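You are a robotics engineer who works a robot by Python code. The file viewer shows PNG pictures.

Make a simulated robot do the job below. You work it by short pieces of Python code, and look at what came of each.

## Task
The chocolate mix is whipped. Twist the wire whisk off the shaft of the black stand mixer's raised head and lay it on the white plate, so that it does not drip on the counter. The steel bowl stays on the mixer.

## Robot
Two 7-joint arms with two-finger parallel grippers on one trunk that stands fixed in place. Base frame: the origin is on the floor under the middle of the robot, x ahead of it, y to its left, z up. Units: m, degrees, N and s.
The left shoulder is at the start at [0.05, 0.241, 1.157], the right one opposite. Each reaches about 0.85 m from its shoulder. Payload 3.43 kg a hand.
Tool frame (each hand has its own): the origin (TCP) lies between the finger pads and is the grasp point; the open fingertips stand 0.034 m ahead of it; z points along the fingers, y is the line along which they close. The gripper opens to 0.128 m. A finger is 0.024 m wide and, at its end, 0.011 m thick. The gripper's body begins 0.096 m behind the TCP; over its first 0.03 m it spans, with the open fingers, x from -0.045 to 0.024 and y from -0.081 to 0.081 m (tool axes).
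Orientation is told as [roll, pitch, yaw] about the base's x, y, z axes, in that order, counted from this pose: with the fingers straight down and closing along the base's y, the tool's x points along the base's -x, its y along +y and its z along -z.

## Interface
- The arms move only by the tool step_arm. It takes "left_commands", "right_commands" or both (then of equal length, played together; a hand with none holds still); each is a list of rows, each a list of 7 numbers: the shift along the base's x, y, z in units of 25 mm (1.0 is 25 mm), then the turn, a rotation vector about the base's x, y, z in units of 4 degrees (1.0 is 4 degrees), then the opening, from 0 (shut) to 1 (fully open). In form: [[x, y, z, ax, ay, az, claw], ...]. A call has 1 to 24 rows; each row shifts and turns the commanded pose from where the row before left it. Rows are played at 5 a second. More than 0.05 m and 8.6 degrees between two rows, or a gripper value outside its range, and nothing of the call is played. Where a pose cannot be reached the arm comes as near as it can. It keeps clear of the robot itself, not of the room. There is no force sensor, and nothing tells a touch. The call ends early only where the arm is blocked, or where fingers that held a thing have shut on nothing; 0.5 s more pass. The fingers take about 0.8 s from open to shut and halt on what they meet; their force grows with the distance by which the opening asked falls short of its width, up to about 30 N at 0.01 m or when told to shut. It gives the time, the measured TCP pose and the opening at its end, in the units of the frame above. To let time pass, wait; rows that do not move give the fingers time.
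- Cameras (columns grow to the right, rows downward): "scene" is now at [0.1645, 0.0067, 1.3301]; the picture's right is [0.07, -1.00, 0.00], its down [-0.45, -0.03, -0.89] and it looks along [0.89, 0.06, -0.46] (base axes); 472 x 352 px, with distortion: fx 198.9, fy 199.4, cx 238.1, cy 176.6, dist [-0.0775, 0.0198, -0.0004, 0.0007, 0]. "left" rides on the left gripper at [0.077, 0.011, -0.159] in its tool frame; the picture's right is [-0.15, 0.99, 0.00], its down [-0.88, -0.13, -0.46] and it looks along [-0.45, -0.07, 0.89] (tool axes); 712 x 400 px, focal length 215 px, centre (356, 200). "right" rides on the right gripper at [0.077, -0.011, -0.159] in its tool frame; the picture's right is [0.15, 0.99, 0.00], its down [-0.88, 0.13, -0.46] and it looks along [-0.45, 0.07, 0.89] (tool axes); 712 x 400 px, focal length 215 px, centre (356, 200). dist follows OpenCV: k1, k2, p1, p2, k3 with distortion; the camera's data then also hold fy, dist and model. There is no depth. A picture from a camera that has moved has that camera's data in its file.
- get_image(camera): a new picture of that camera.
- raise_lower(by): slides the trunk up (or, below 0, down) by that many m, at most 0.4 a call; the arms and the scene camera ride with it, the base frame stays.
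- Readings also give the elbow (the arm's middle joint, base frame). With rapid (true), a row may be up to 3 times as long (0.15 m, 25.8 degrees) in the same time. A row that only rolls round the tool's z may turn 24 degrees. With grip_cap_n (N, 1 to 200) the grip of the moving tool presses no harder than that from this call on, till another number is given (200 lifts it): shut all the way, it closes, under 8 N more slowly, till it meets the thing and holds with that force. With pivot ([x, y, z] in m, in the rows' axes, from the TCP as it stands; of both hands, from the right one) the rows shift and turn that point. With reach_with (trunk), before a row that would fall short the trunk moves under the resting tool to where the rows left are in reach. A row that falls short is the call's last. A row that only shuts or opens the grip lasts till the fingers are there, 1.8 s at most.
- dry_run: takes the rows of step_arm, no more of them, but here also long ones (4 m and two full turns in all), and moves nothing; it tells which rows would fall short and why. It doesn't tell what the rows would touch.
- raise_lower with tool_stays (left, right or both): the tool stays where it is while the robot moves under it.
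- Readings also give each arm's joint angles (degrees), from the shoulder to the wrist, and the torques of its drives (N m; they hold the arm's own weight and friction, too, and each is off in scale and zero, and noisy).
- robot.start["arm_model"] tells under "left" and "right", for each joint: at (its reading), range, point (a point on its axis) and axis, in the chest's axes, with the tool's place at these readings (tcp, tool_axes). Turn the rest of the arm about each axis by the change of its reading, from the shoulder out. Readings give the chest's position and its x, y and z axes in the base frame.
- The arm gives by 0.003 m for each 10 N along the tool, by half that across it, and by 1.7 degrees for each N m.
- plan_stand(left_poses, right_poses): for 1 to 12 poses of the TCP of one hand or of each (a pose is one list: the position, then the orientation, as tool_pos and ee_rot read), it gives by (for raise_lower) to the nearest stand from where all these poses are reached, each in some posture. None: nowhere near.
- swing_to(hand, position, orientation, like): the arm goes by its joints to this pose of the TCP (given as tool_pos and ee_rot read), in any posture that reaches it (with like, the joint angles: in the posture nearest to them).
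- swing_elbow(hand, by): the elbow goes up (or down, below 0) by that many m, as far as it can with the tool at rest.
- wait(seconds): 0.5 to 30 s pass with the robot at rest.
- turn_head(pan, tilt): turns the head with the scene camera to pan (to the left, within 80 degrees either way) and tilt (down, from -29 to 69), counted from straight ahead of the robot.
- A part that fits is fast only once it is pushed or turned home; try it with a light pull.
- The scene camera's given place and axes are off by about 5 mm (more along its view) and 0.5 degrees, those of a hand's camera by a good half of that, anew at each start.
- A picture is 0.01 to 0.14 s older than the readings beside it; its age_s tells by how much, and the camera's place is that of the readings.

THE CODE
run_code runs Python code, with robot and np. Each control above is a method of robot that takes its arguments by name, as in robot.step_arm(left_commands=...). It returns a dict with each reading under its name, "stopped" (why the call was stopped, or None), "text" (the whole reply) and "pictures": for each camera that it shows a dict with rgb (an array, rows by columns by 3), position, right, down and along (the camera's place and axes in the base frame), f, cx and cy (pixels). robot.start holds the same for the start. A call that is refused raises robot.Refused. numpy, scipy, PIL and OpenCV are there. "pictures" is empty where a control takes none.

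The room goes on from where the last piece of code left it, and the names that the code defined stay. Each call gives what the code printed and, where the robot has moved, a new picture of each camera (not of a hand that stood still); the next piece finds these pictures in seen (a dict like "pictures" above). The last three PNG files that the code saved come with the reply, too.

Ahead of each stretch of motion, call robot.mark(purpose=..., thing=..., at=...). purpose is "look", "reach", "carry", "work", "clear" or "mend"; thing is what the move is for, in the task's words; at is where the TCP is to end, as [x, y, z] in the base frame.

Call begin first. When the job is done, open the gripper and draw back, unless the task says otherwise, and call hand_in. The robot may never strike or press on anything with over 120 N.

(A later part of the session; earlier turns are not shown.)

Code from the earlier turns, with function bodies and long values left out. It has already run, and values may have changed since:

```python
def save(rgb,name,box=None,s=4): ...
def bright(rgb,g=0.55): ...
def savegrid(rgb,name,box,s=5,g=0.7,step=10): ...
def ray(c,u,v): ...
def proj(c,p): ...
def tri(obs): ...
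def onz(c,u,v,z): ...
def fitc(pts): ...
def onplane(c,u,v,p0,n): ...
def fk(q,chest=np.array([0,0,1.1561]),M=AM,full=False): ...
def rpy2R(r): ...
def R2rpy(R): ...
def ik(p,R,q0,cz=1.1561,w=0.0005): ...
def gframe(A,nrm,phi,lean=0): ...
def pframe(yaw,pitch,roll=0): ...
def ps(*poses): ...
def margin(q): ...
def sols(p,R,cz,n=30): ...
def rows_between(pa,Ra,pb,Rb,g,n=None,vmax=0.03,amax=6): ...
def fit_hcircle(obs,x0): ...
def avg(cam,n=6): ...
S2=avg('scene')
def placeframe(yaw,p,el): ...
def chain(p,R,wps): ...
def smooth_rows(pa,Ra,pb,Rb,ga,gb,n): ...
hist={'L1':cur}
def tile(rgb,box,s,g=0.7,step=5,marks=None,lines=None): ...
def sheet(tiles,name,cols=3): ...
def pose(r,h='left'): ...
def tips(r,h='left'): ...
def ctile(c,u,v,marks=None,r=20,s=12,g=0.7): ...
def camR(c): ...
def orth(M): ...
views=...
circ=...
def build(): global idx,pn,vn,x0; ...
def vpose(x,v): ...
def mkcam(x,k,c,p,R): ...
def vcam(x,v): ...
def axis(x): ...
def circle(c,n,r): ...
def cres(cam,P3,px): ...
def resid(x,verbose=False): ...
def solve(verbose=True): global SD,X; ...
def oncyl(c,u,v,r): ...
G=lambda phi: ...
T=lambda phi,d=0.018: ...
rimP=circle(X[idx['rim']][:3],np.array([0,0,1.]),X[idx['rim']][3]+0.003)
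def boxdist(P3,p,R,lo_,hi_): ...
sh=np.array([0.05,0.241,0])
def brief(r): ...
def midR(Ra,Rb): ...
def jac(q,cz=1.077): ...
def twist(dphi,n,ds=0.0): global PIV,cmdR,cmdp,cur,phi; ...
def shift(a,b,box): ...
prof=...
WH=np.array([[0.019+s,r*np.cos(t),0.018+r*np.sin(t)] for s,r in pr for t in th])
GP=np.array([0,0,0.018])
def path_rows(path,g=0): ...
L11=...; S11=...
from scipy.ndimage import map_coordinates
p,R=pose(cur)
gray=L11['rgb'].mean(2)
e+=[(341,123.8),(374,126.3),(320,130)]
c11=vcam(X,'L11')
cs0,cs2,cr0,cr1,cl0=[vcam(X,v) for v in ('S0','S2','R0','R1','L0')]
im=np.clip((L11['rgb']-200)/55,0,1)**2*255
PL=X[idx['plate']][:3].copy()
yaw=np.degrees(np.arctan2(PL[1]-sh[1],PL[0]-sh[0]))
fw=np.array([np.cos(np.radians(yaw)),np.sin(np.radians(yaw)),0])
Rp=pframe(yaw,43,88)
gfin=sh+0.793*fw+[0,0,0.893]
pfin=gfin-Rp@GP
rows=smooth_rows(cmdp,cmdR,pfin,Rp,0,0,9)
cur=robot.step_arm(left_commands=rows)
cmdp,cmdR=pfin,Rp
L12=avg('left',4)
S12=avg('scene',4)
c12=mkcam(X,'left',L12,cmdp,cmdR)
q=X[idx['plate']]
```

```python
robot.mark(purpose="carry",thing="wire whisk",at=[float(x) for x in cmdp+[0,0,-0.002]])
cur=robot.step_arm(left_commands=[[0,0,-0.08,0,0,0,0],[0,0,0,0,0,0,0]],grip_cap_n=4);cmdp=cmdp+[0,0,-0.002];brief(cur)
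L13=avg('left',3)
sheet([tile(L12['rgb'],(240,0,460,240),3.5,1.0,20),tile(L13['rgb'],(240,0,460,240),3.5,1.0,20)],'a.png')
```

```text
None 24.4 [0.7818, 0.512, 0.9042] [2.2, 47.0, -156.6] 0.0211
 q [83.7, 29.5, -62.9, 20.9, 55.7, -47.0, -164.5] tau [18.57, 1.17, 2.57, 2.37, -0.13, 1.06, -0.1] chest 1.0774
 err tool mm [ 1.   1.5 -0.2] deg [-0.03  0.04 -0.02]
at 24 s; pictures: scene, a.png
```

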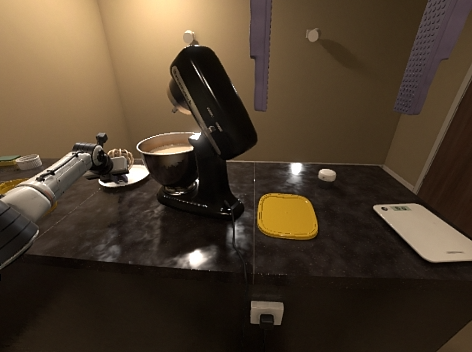

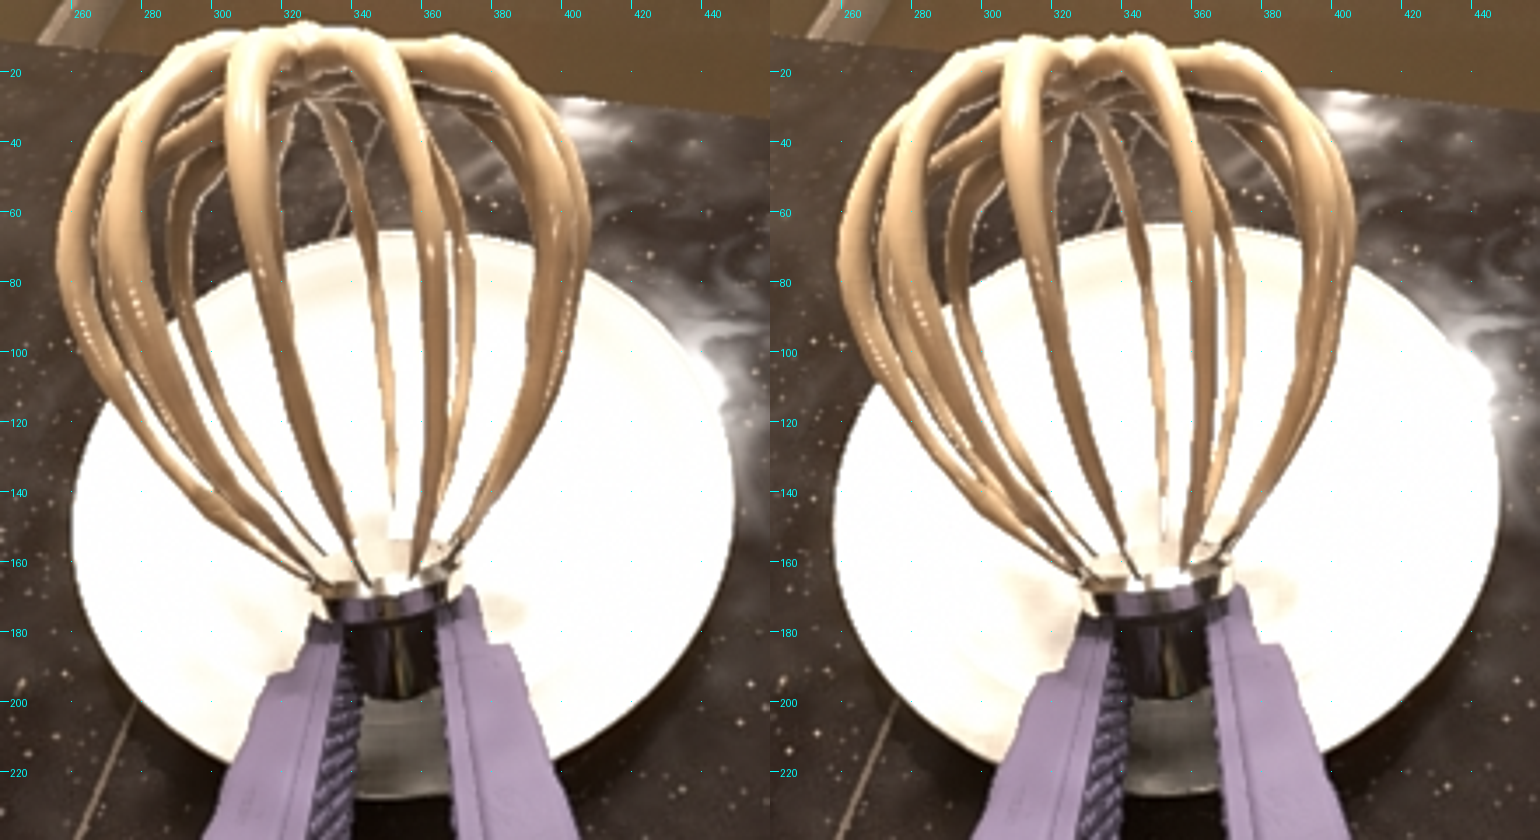

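```python
cur=robot.step_arm(left_commands=[[0,0,0,0,0,0,0]],grip_cap_n=2);brief(cur)
L14=avg('left',3);S14=avg('scene',3)
sheet([tile(L13['rgb'],(240,0,460,240),3.5,1.0,20),tile(L14['rgb'],(240,0,460,240),3.5,1.0,20)],'a.png')
tile(S14['rgb'],(70,130,170,210),10,0.9,10).save('b.png')
```

```text
None 24.7 [0.7816, 0.5124, 0.904] [2.2, 46.9, -156.5] 0.021
 q [83.8, 29.5, -62.9, 20.8, 55.8, -47.1, -164.5] tau [18.92, 0.63, 2.57, 2.62, -0.11, 1.08, -0.07] chest 1.0774
 err tool mm [ 0.8  1.1 -0.1] deg [ 0.04 -0.06 -0.1 ]
at 25 s; pictures: scene, a.png, b.png
```

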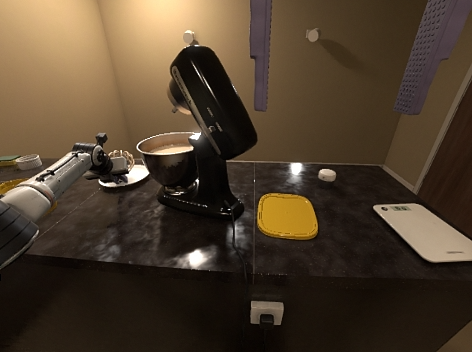

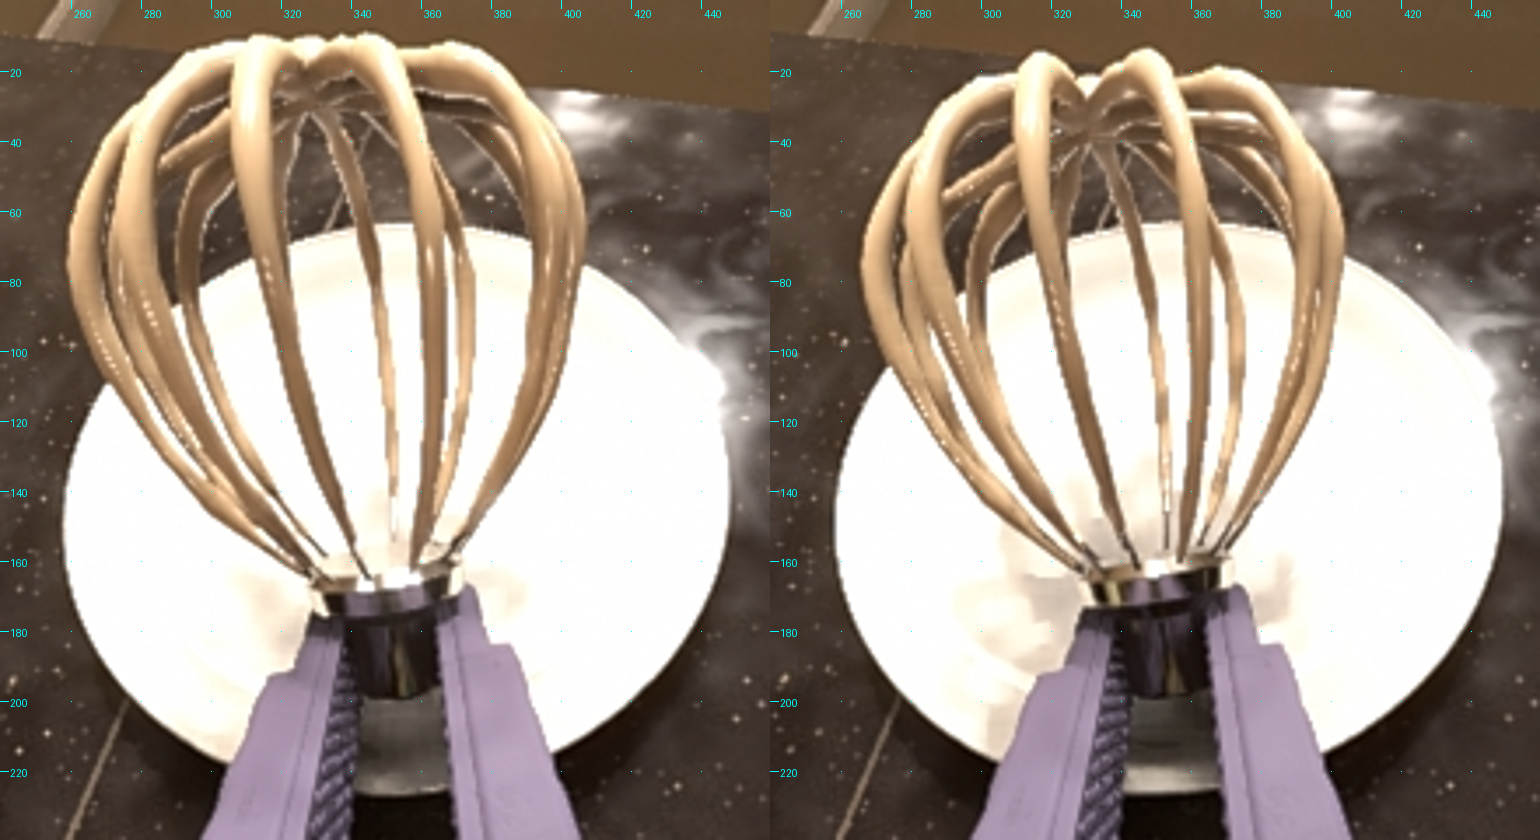

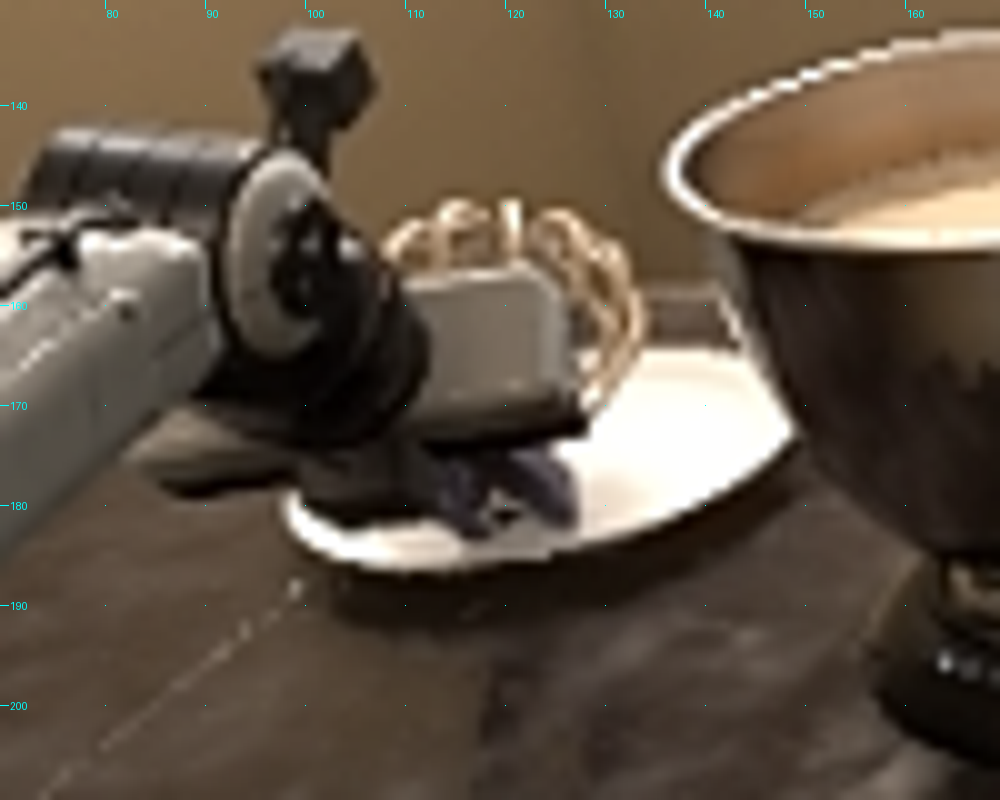

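```python
cur=robot.step_arm(left_commands=[[0,0,0,0,0,0,0]]*2,grip_cap_n=1);brief(cur)
L15=avg('left',3);S15=avg('scene',3)
def wlines(c,lean,dx=0,dz=0):
    a=cmdR@np.array([np.cos(np.radians(lean)),0,np.sin(np.radians(lean))]);g=cmdp+cmdR@(GP+[dx,0,dz])
    return [proj(c,circle(g+(0.019+s)*a,a,max(r,0.002))) for s,r in prof[[0,1,2,5,7,12]]]
sheet([tile(L14['rgb'],(240,0,460,240),3.5,1.0,20,lines=wlines(c12,12)),tile(L15['rgb'],(240,0,460,240),3.5,1.0,20,lines=wlines(c12,25,0.003))],'a.png')
tile(S15['rgb'],(70,130,170,210),10,0.9,10).save('b.png')
```

```text
None 25.4 [0.7807, 0.5133, 0.9033] [2.0, 46.8, -156.6] 0.0211
 q [84.0, 29.3, -62.7, 20.0, 56.0, -47.1, -165.2] tau [18.94, 0.29, 2.27, 2.9, -0.19, 1.16, -0.04] chest 1.0774
 err tool mm [-0.  -0.1 -0.1] deg [ 0.17 -0.16 -0.03]
at 25 s; pictures: scene, a.png, b.png
```

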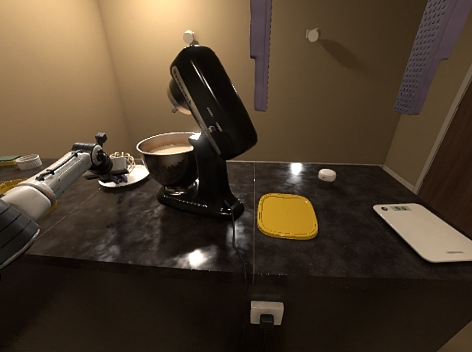

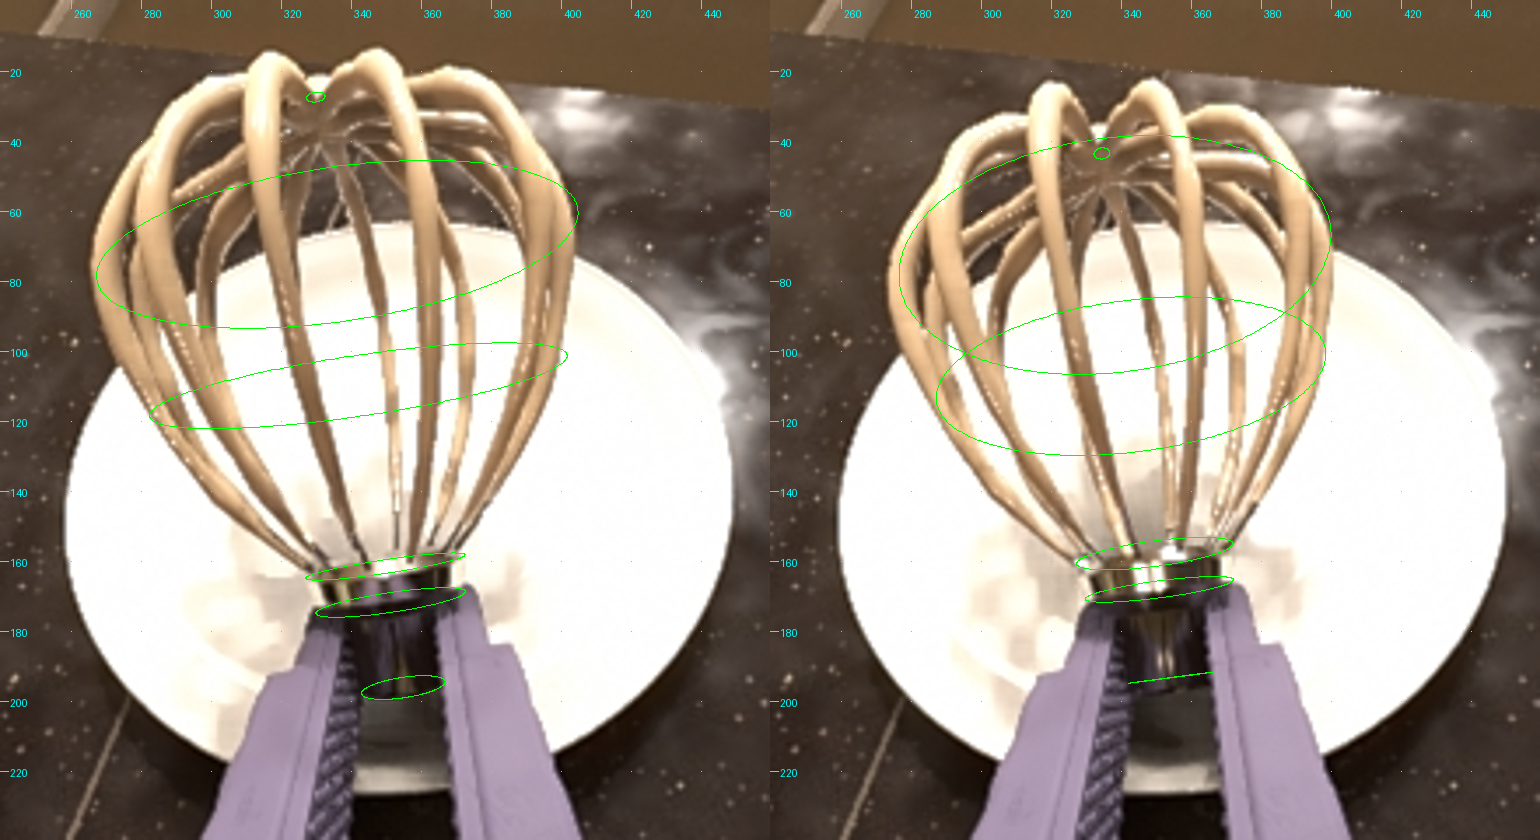

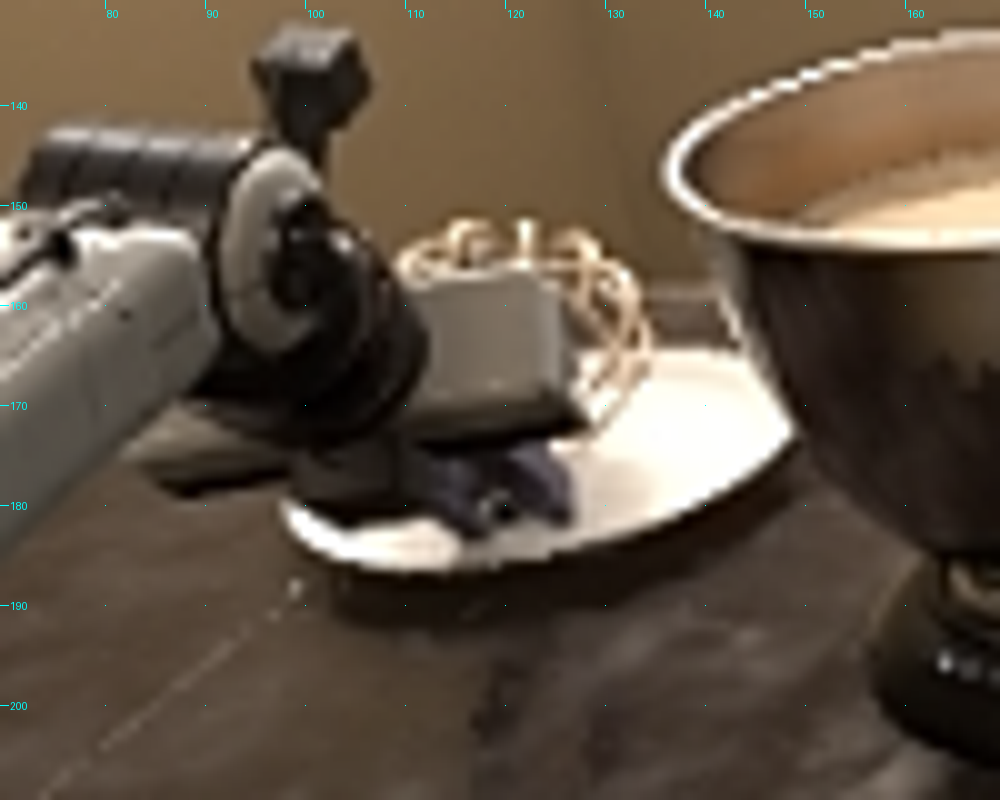

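```python
robot.mark(purpose="clear",thing="wire whisk",at=[float(x) for x in cmdp])
cur=robot.step_arm(left_commands=[[0,0,0,0,0,0,0]]*2+[[0,0,0,0,0,0,0.195],[0,0,0,0,0,0,0.26],[0,0,0.04,0,0,0,0.38]]);cmdp=cmdp+[0,0,0.001];brief(cur)
L16=avg('left',3);S16=avg('scene',3)
tile(L16['rgb'],(220,0,480,250),4,1.0,20).save('a.png')
tile(S16['rgb'],(70,130,170,210),10,0.9,10).save('b.png')
```

```text
None 26.7 [0.78, 0.5138, 0.9058] [2.4, 47.2, -156.4] 0.0481
 q [83.8, 29.9, -62.7, 21.3, 55.8, -47.2, -164.5] tau [17.7, 0.26, 2.35, 2.31, -0.1, 0.79, -0.09] chest 1.0774
 err tool mm [ 0.8 -0.8 -1.4] deg [-0.08  0.24 -0.15]
at 27 s; pictures: scene, left, a.png, b.png
```

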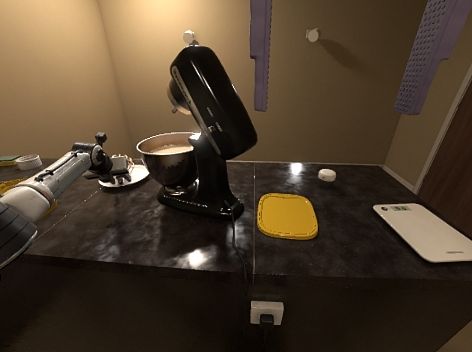

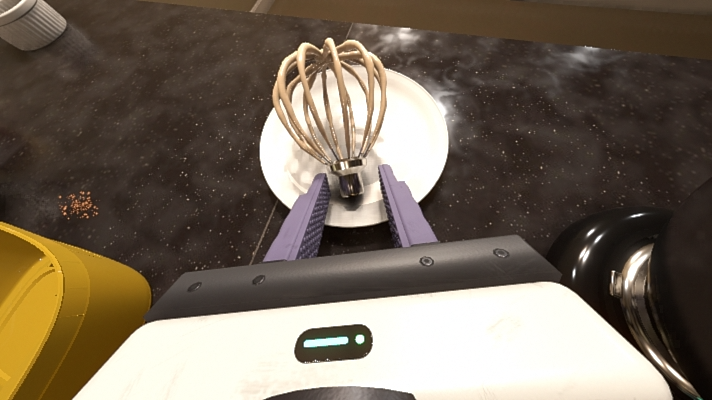

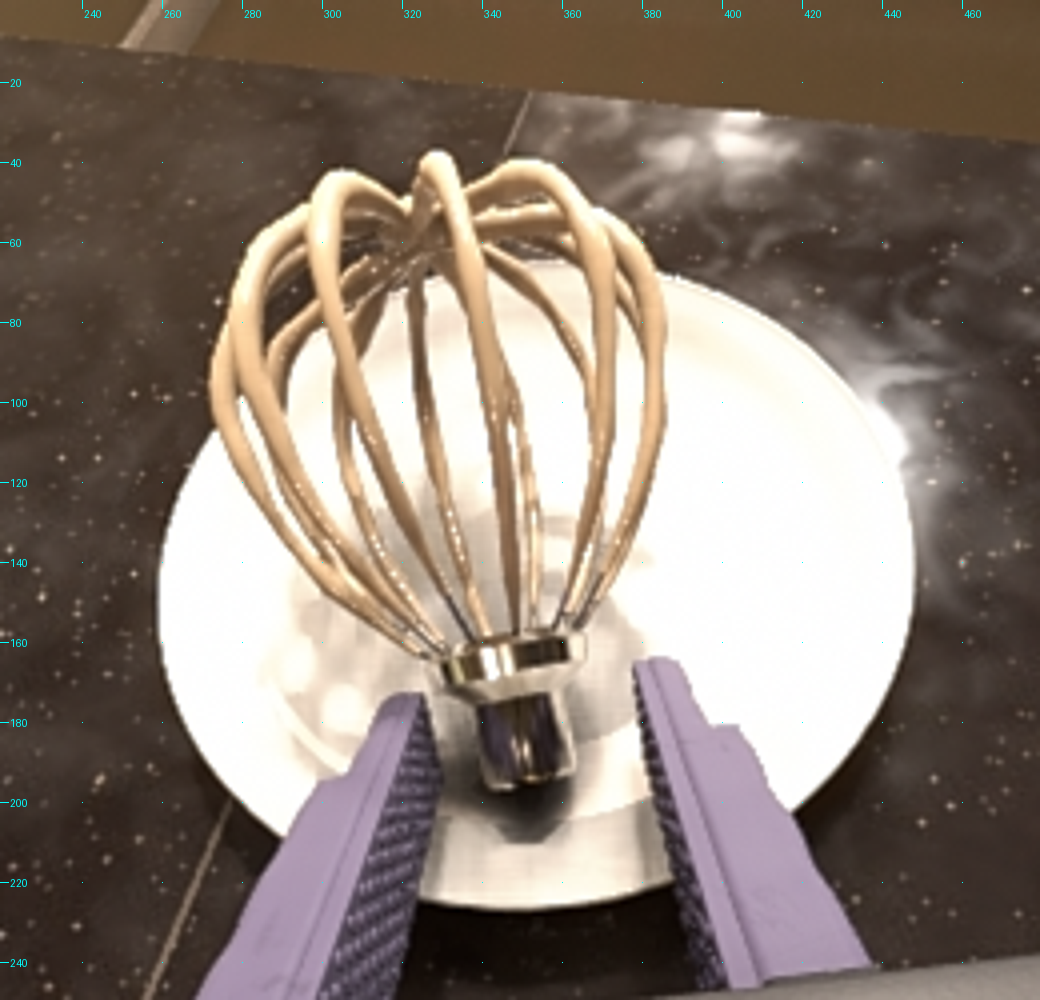

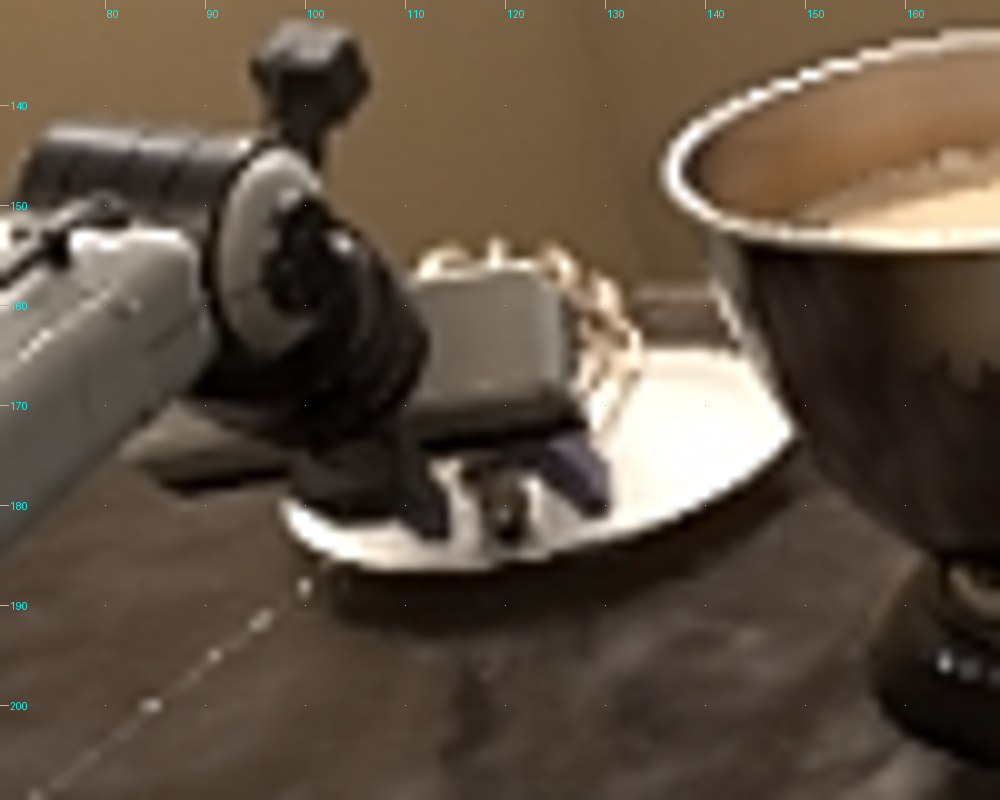

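```python
pback=np.array([0.62,0.47,1.08])
rows=smooth_rows(cmdp,cmdR,pback,cmdR,0.38,1.0,10)
ok=robot.dry_run(left_commands=rows)['text'];print(ok,min(boxdist(rimP,cmdp+(pback-cmdp)*s,cmdR,[-0.045,-0.085,-0.16],[0.024,0.085,0.034]) for s in np.linspace(0,1,20)))
if 'every' in ok:
    robot.mark(purpose="clear",thing="wire whisk",at=[float(x) for x in pback])
    cur=robot.step_arm(left_commands=rows,grip_cap_n=200);cmdp=pback;brief(cur)
    L17=avg('left',3);S17=avg('scene',4)
    c17=mkcam(X,'left',L17,cmdp,cmdR);q=X[idx['plate']]
    tile(L17['rgb'],(250,20,620,250),4,0.9,20,lines=[proj(c17,circle(q[:3],np.array([0,0,1.]),q[3]))]).save('a.png')
    sheet([tile(S2['rgb'],(85,35,270,240),4,0.7,20),tile(S17['rgb'],(85,35,270,240),4,0.7,20)],'b.png')
    tile(S17['rgb'],(90,140,160,200),14,0.9,5).save('c.png')
    print('head',shift(S2,S17,(185,40,245,80)),'bowl',shift(S2,S17,(150,143,200,200)),'ref',shift(S2,S17,(255,160,345,245)))
```

```text
every row is in reach 0.032986328302125154
None 29.2 [0.6198, 0.4685, 1.0839] [1.9, 47.0, -156.5] 0.1258
 q [93.7, 61.1, -63.9, 86.6, 57.7, -84.2, -138.6] tau [12.54, -0.22, 6.08, 0.57, -0.45, 0.61, -0.07] chest 1.0767
 err tool mm [ 2.3  1.4 -3.2] deg [ 0.34  0.04 -0.09]
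head [-0.0729 -0.3778] bowl [-0.2251 -0.2995] ref [ 0.01  -0.215]
at 29 s; pictures: scene, left, a.png, b.png, c.png
```

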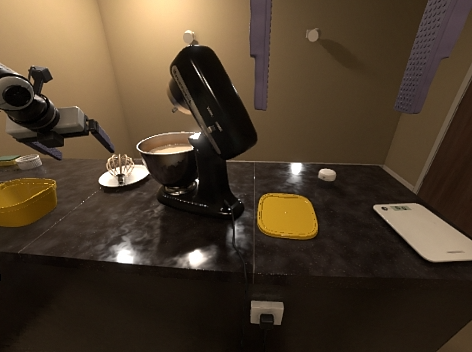

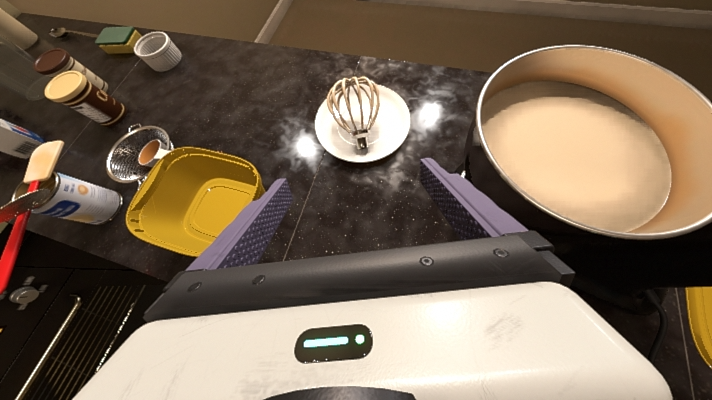

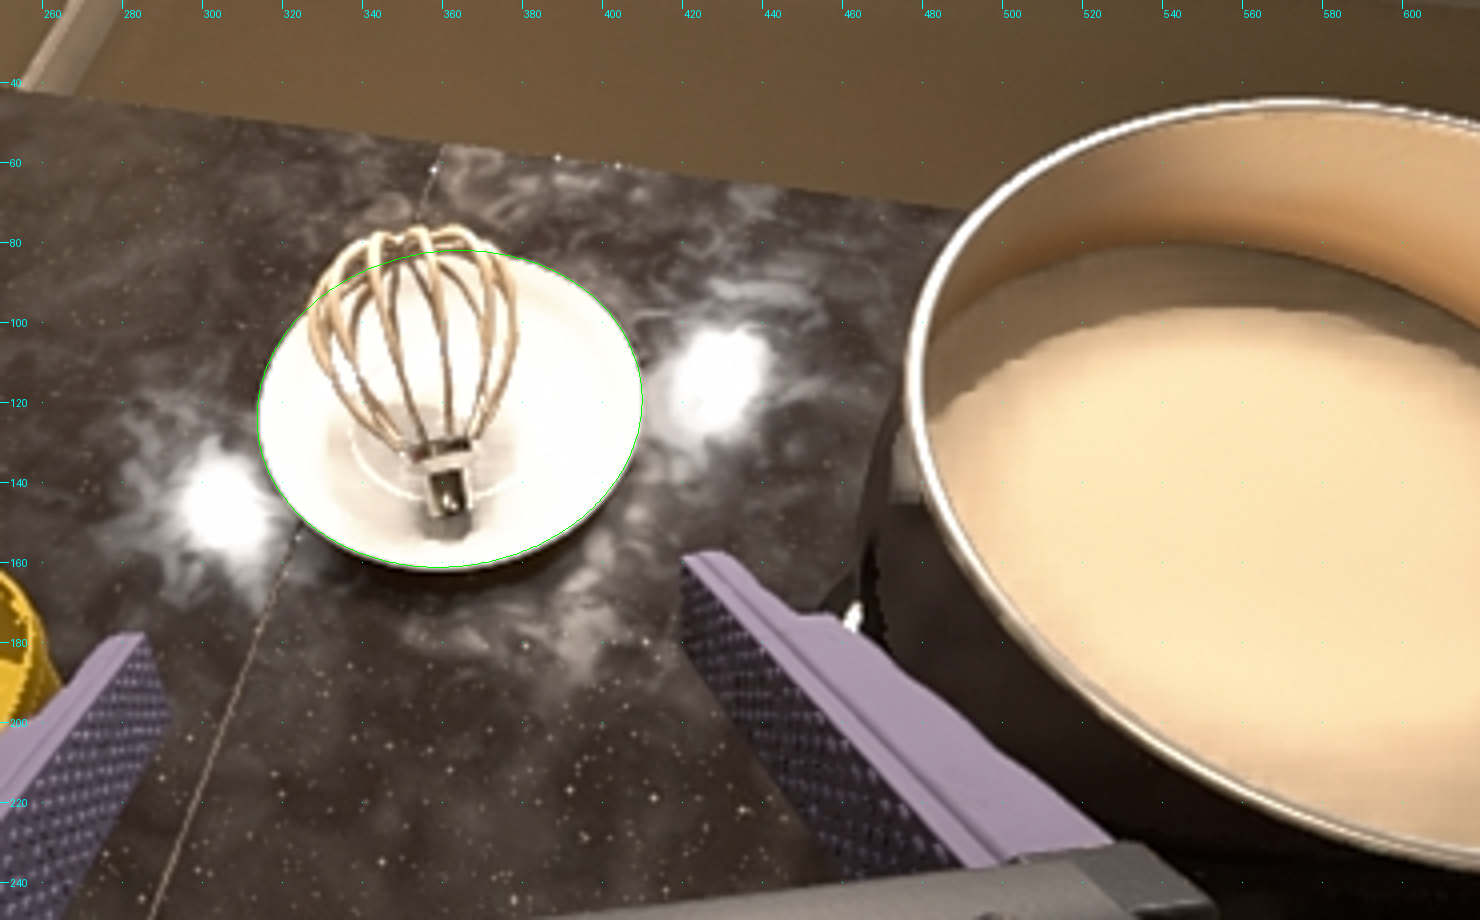

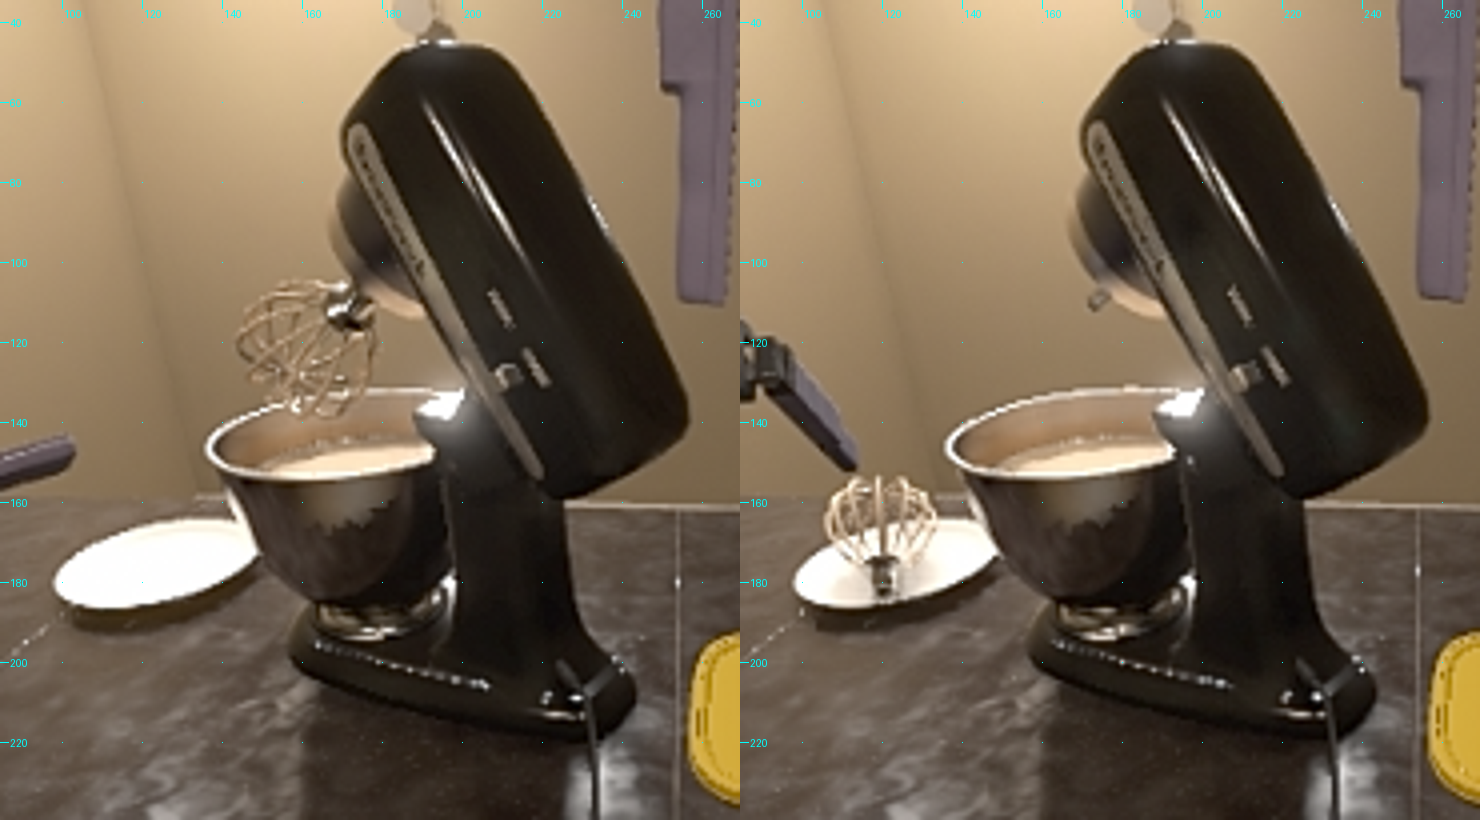

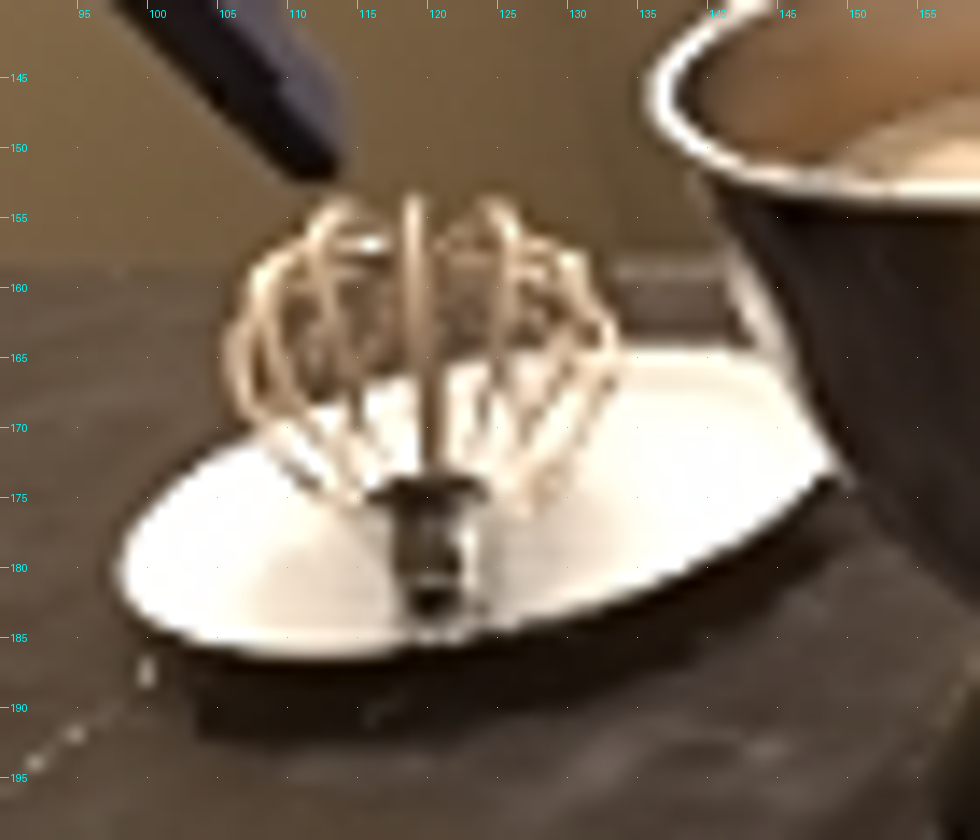

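```python
L18=avg('left',3);S18=avg('scene',3)
print('whisk drift px',shift(S17,S18,(100,153,140,190)),'ref',shift(S17,S18,(255,160,345,245)))
c16=mkcam(X,'left',L16,*pose(hist['L12']));c17=mkcam(X,'left',L17,*pose(cur))
K,res=tri([(c16,329,92),(c17,352.7,99.5),(cs2,119.5,165.5)]);print('cage centre',K,res,'from plate centre',np.linalg.norm((K-PL)[:2]))
E,res=tri([(c16,352,194),(c17,361.6,146),(cs2,120.3,182.3)]);print('sleeve end',E,res,np.linalg.norm((E-PL)[:2]))
sp_=onz(c11,131,201,0.86);print('specks',sp_)
sheet([ctile(c,*proj(c,sp_)[0],marks=proj(c,sp_),g=0.6) for c in (cs0,cs2,cl0,cr0,cr1)],'a.png')
tile(L18['rgb'],(250,20,620,250),4,0.9,20).save('b.png')
```

```text
whisk drift px [-0.0052 -0.0012] ref [-0.0011 -0.0031]
cage centre [0.8738 0.5649 0.9111] [array([1.2, 2. ]), array([-1.2, -0.2]), array([ 0.3, -0.3])] from plate centre 0.03029136241557362
sleeve end [0.7937 0.5228 0.8757] [array([-0.1, -1.8]), array([0.2, 1.1]), array([-0.1, -0.1])] 0.06418949101150113
specks [0.7047 0.8282 0.86  ]
at 29 s; pictures: a.png, b.png
```

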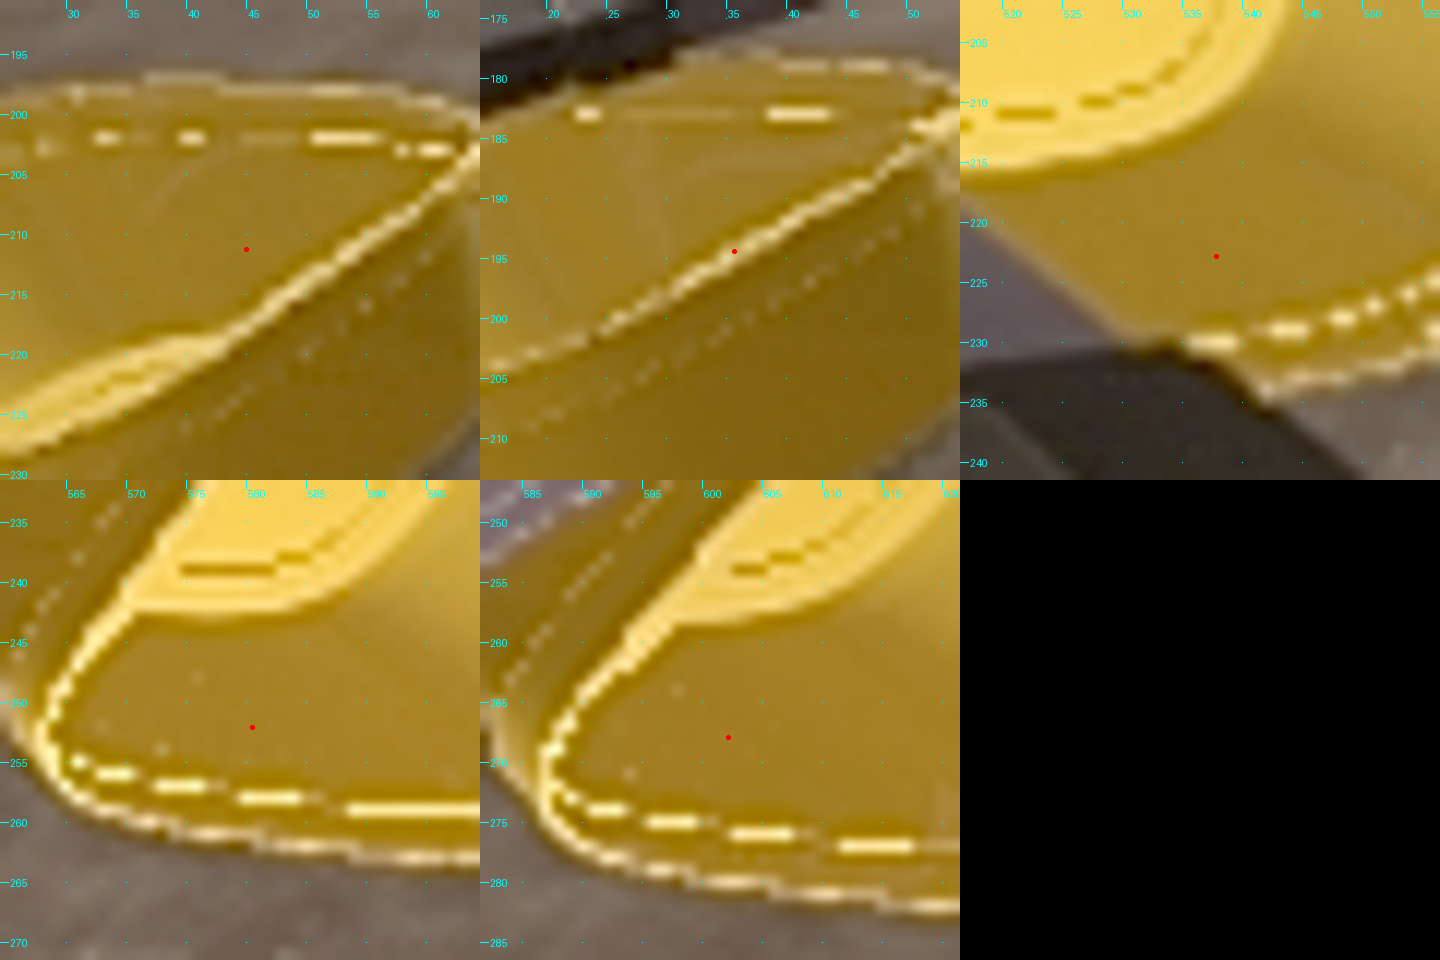

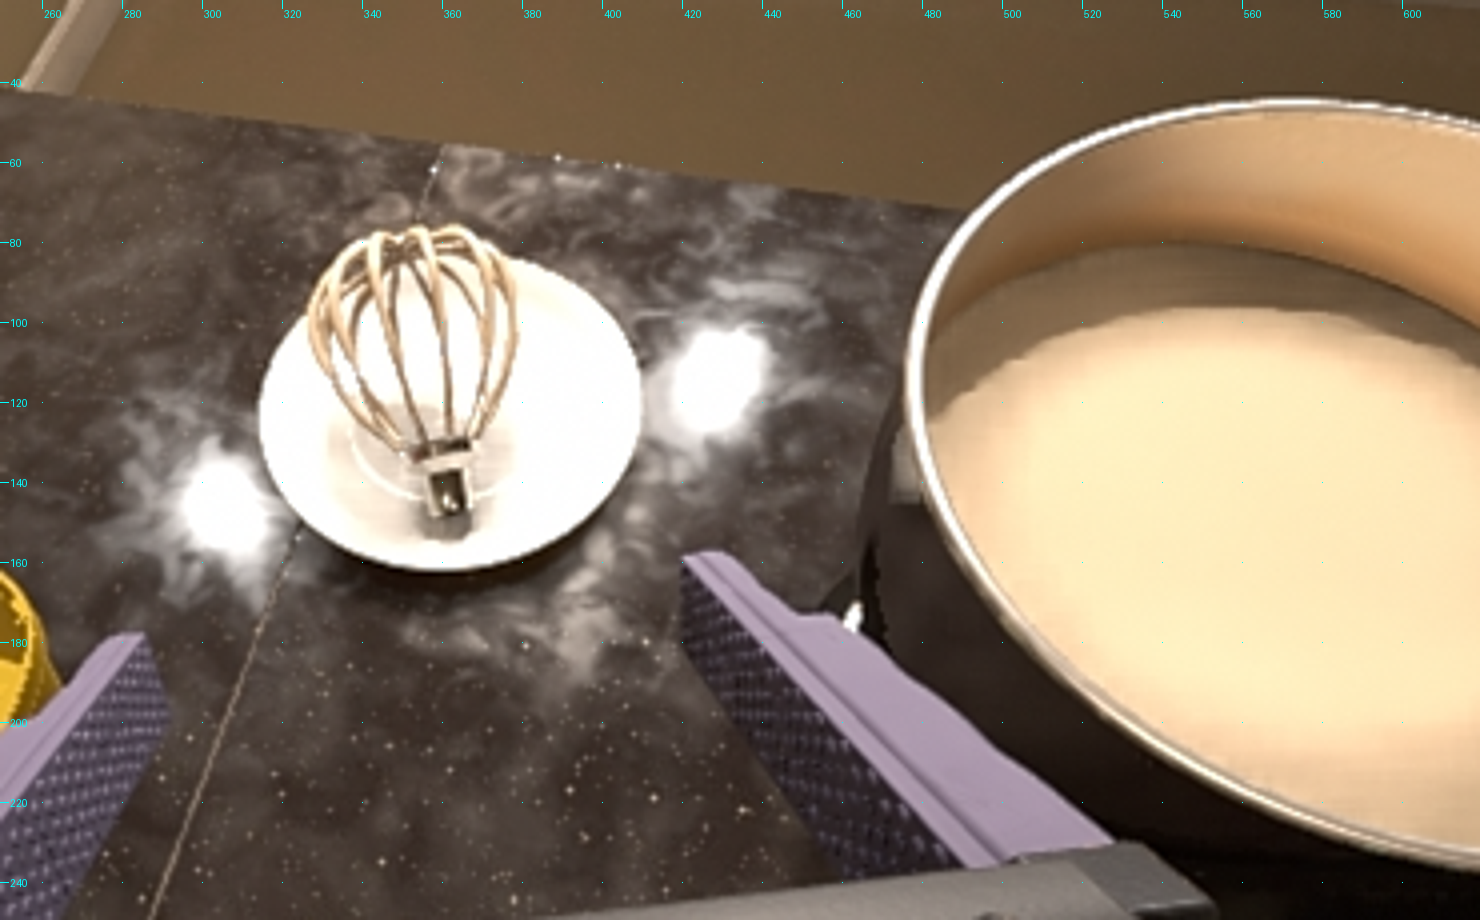

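Request:
hand_in()

```text
Handed in.
```

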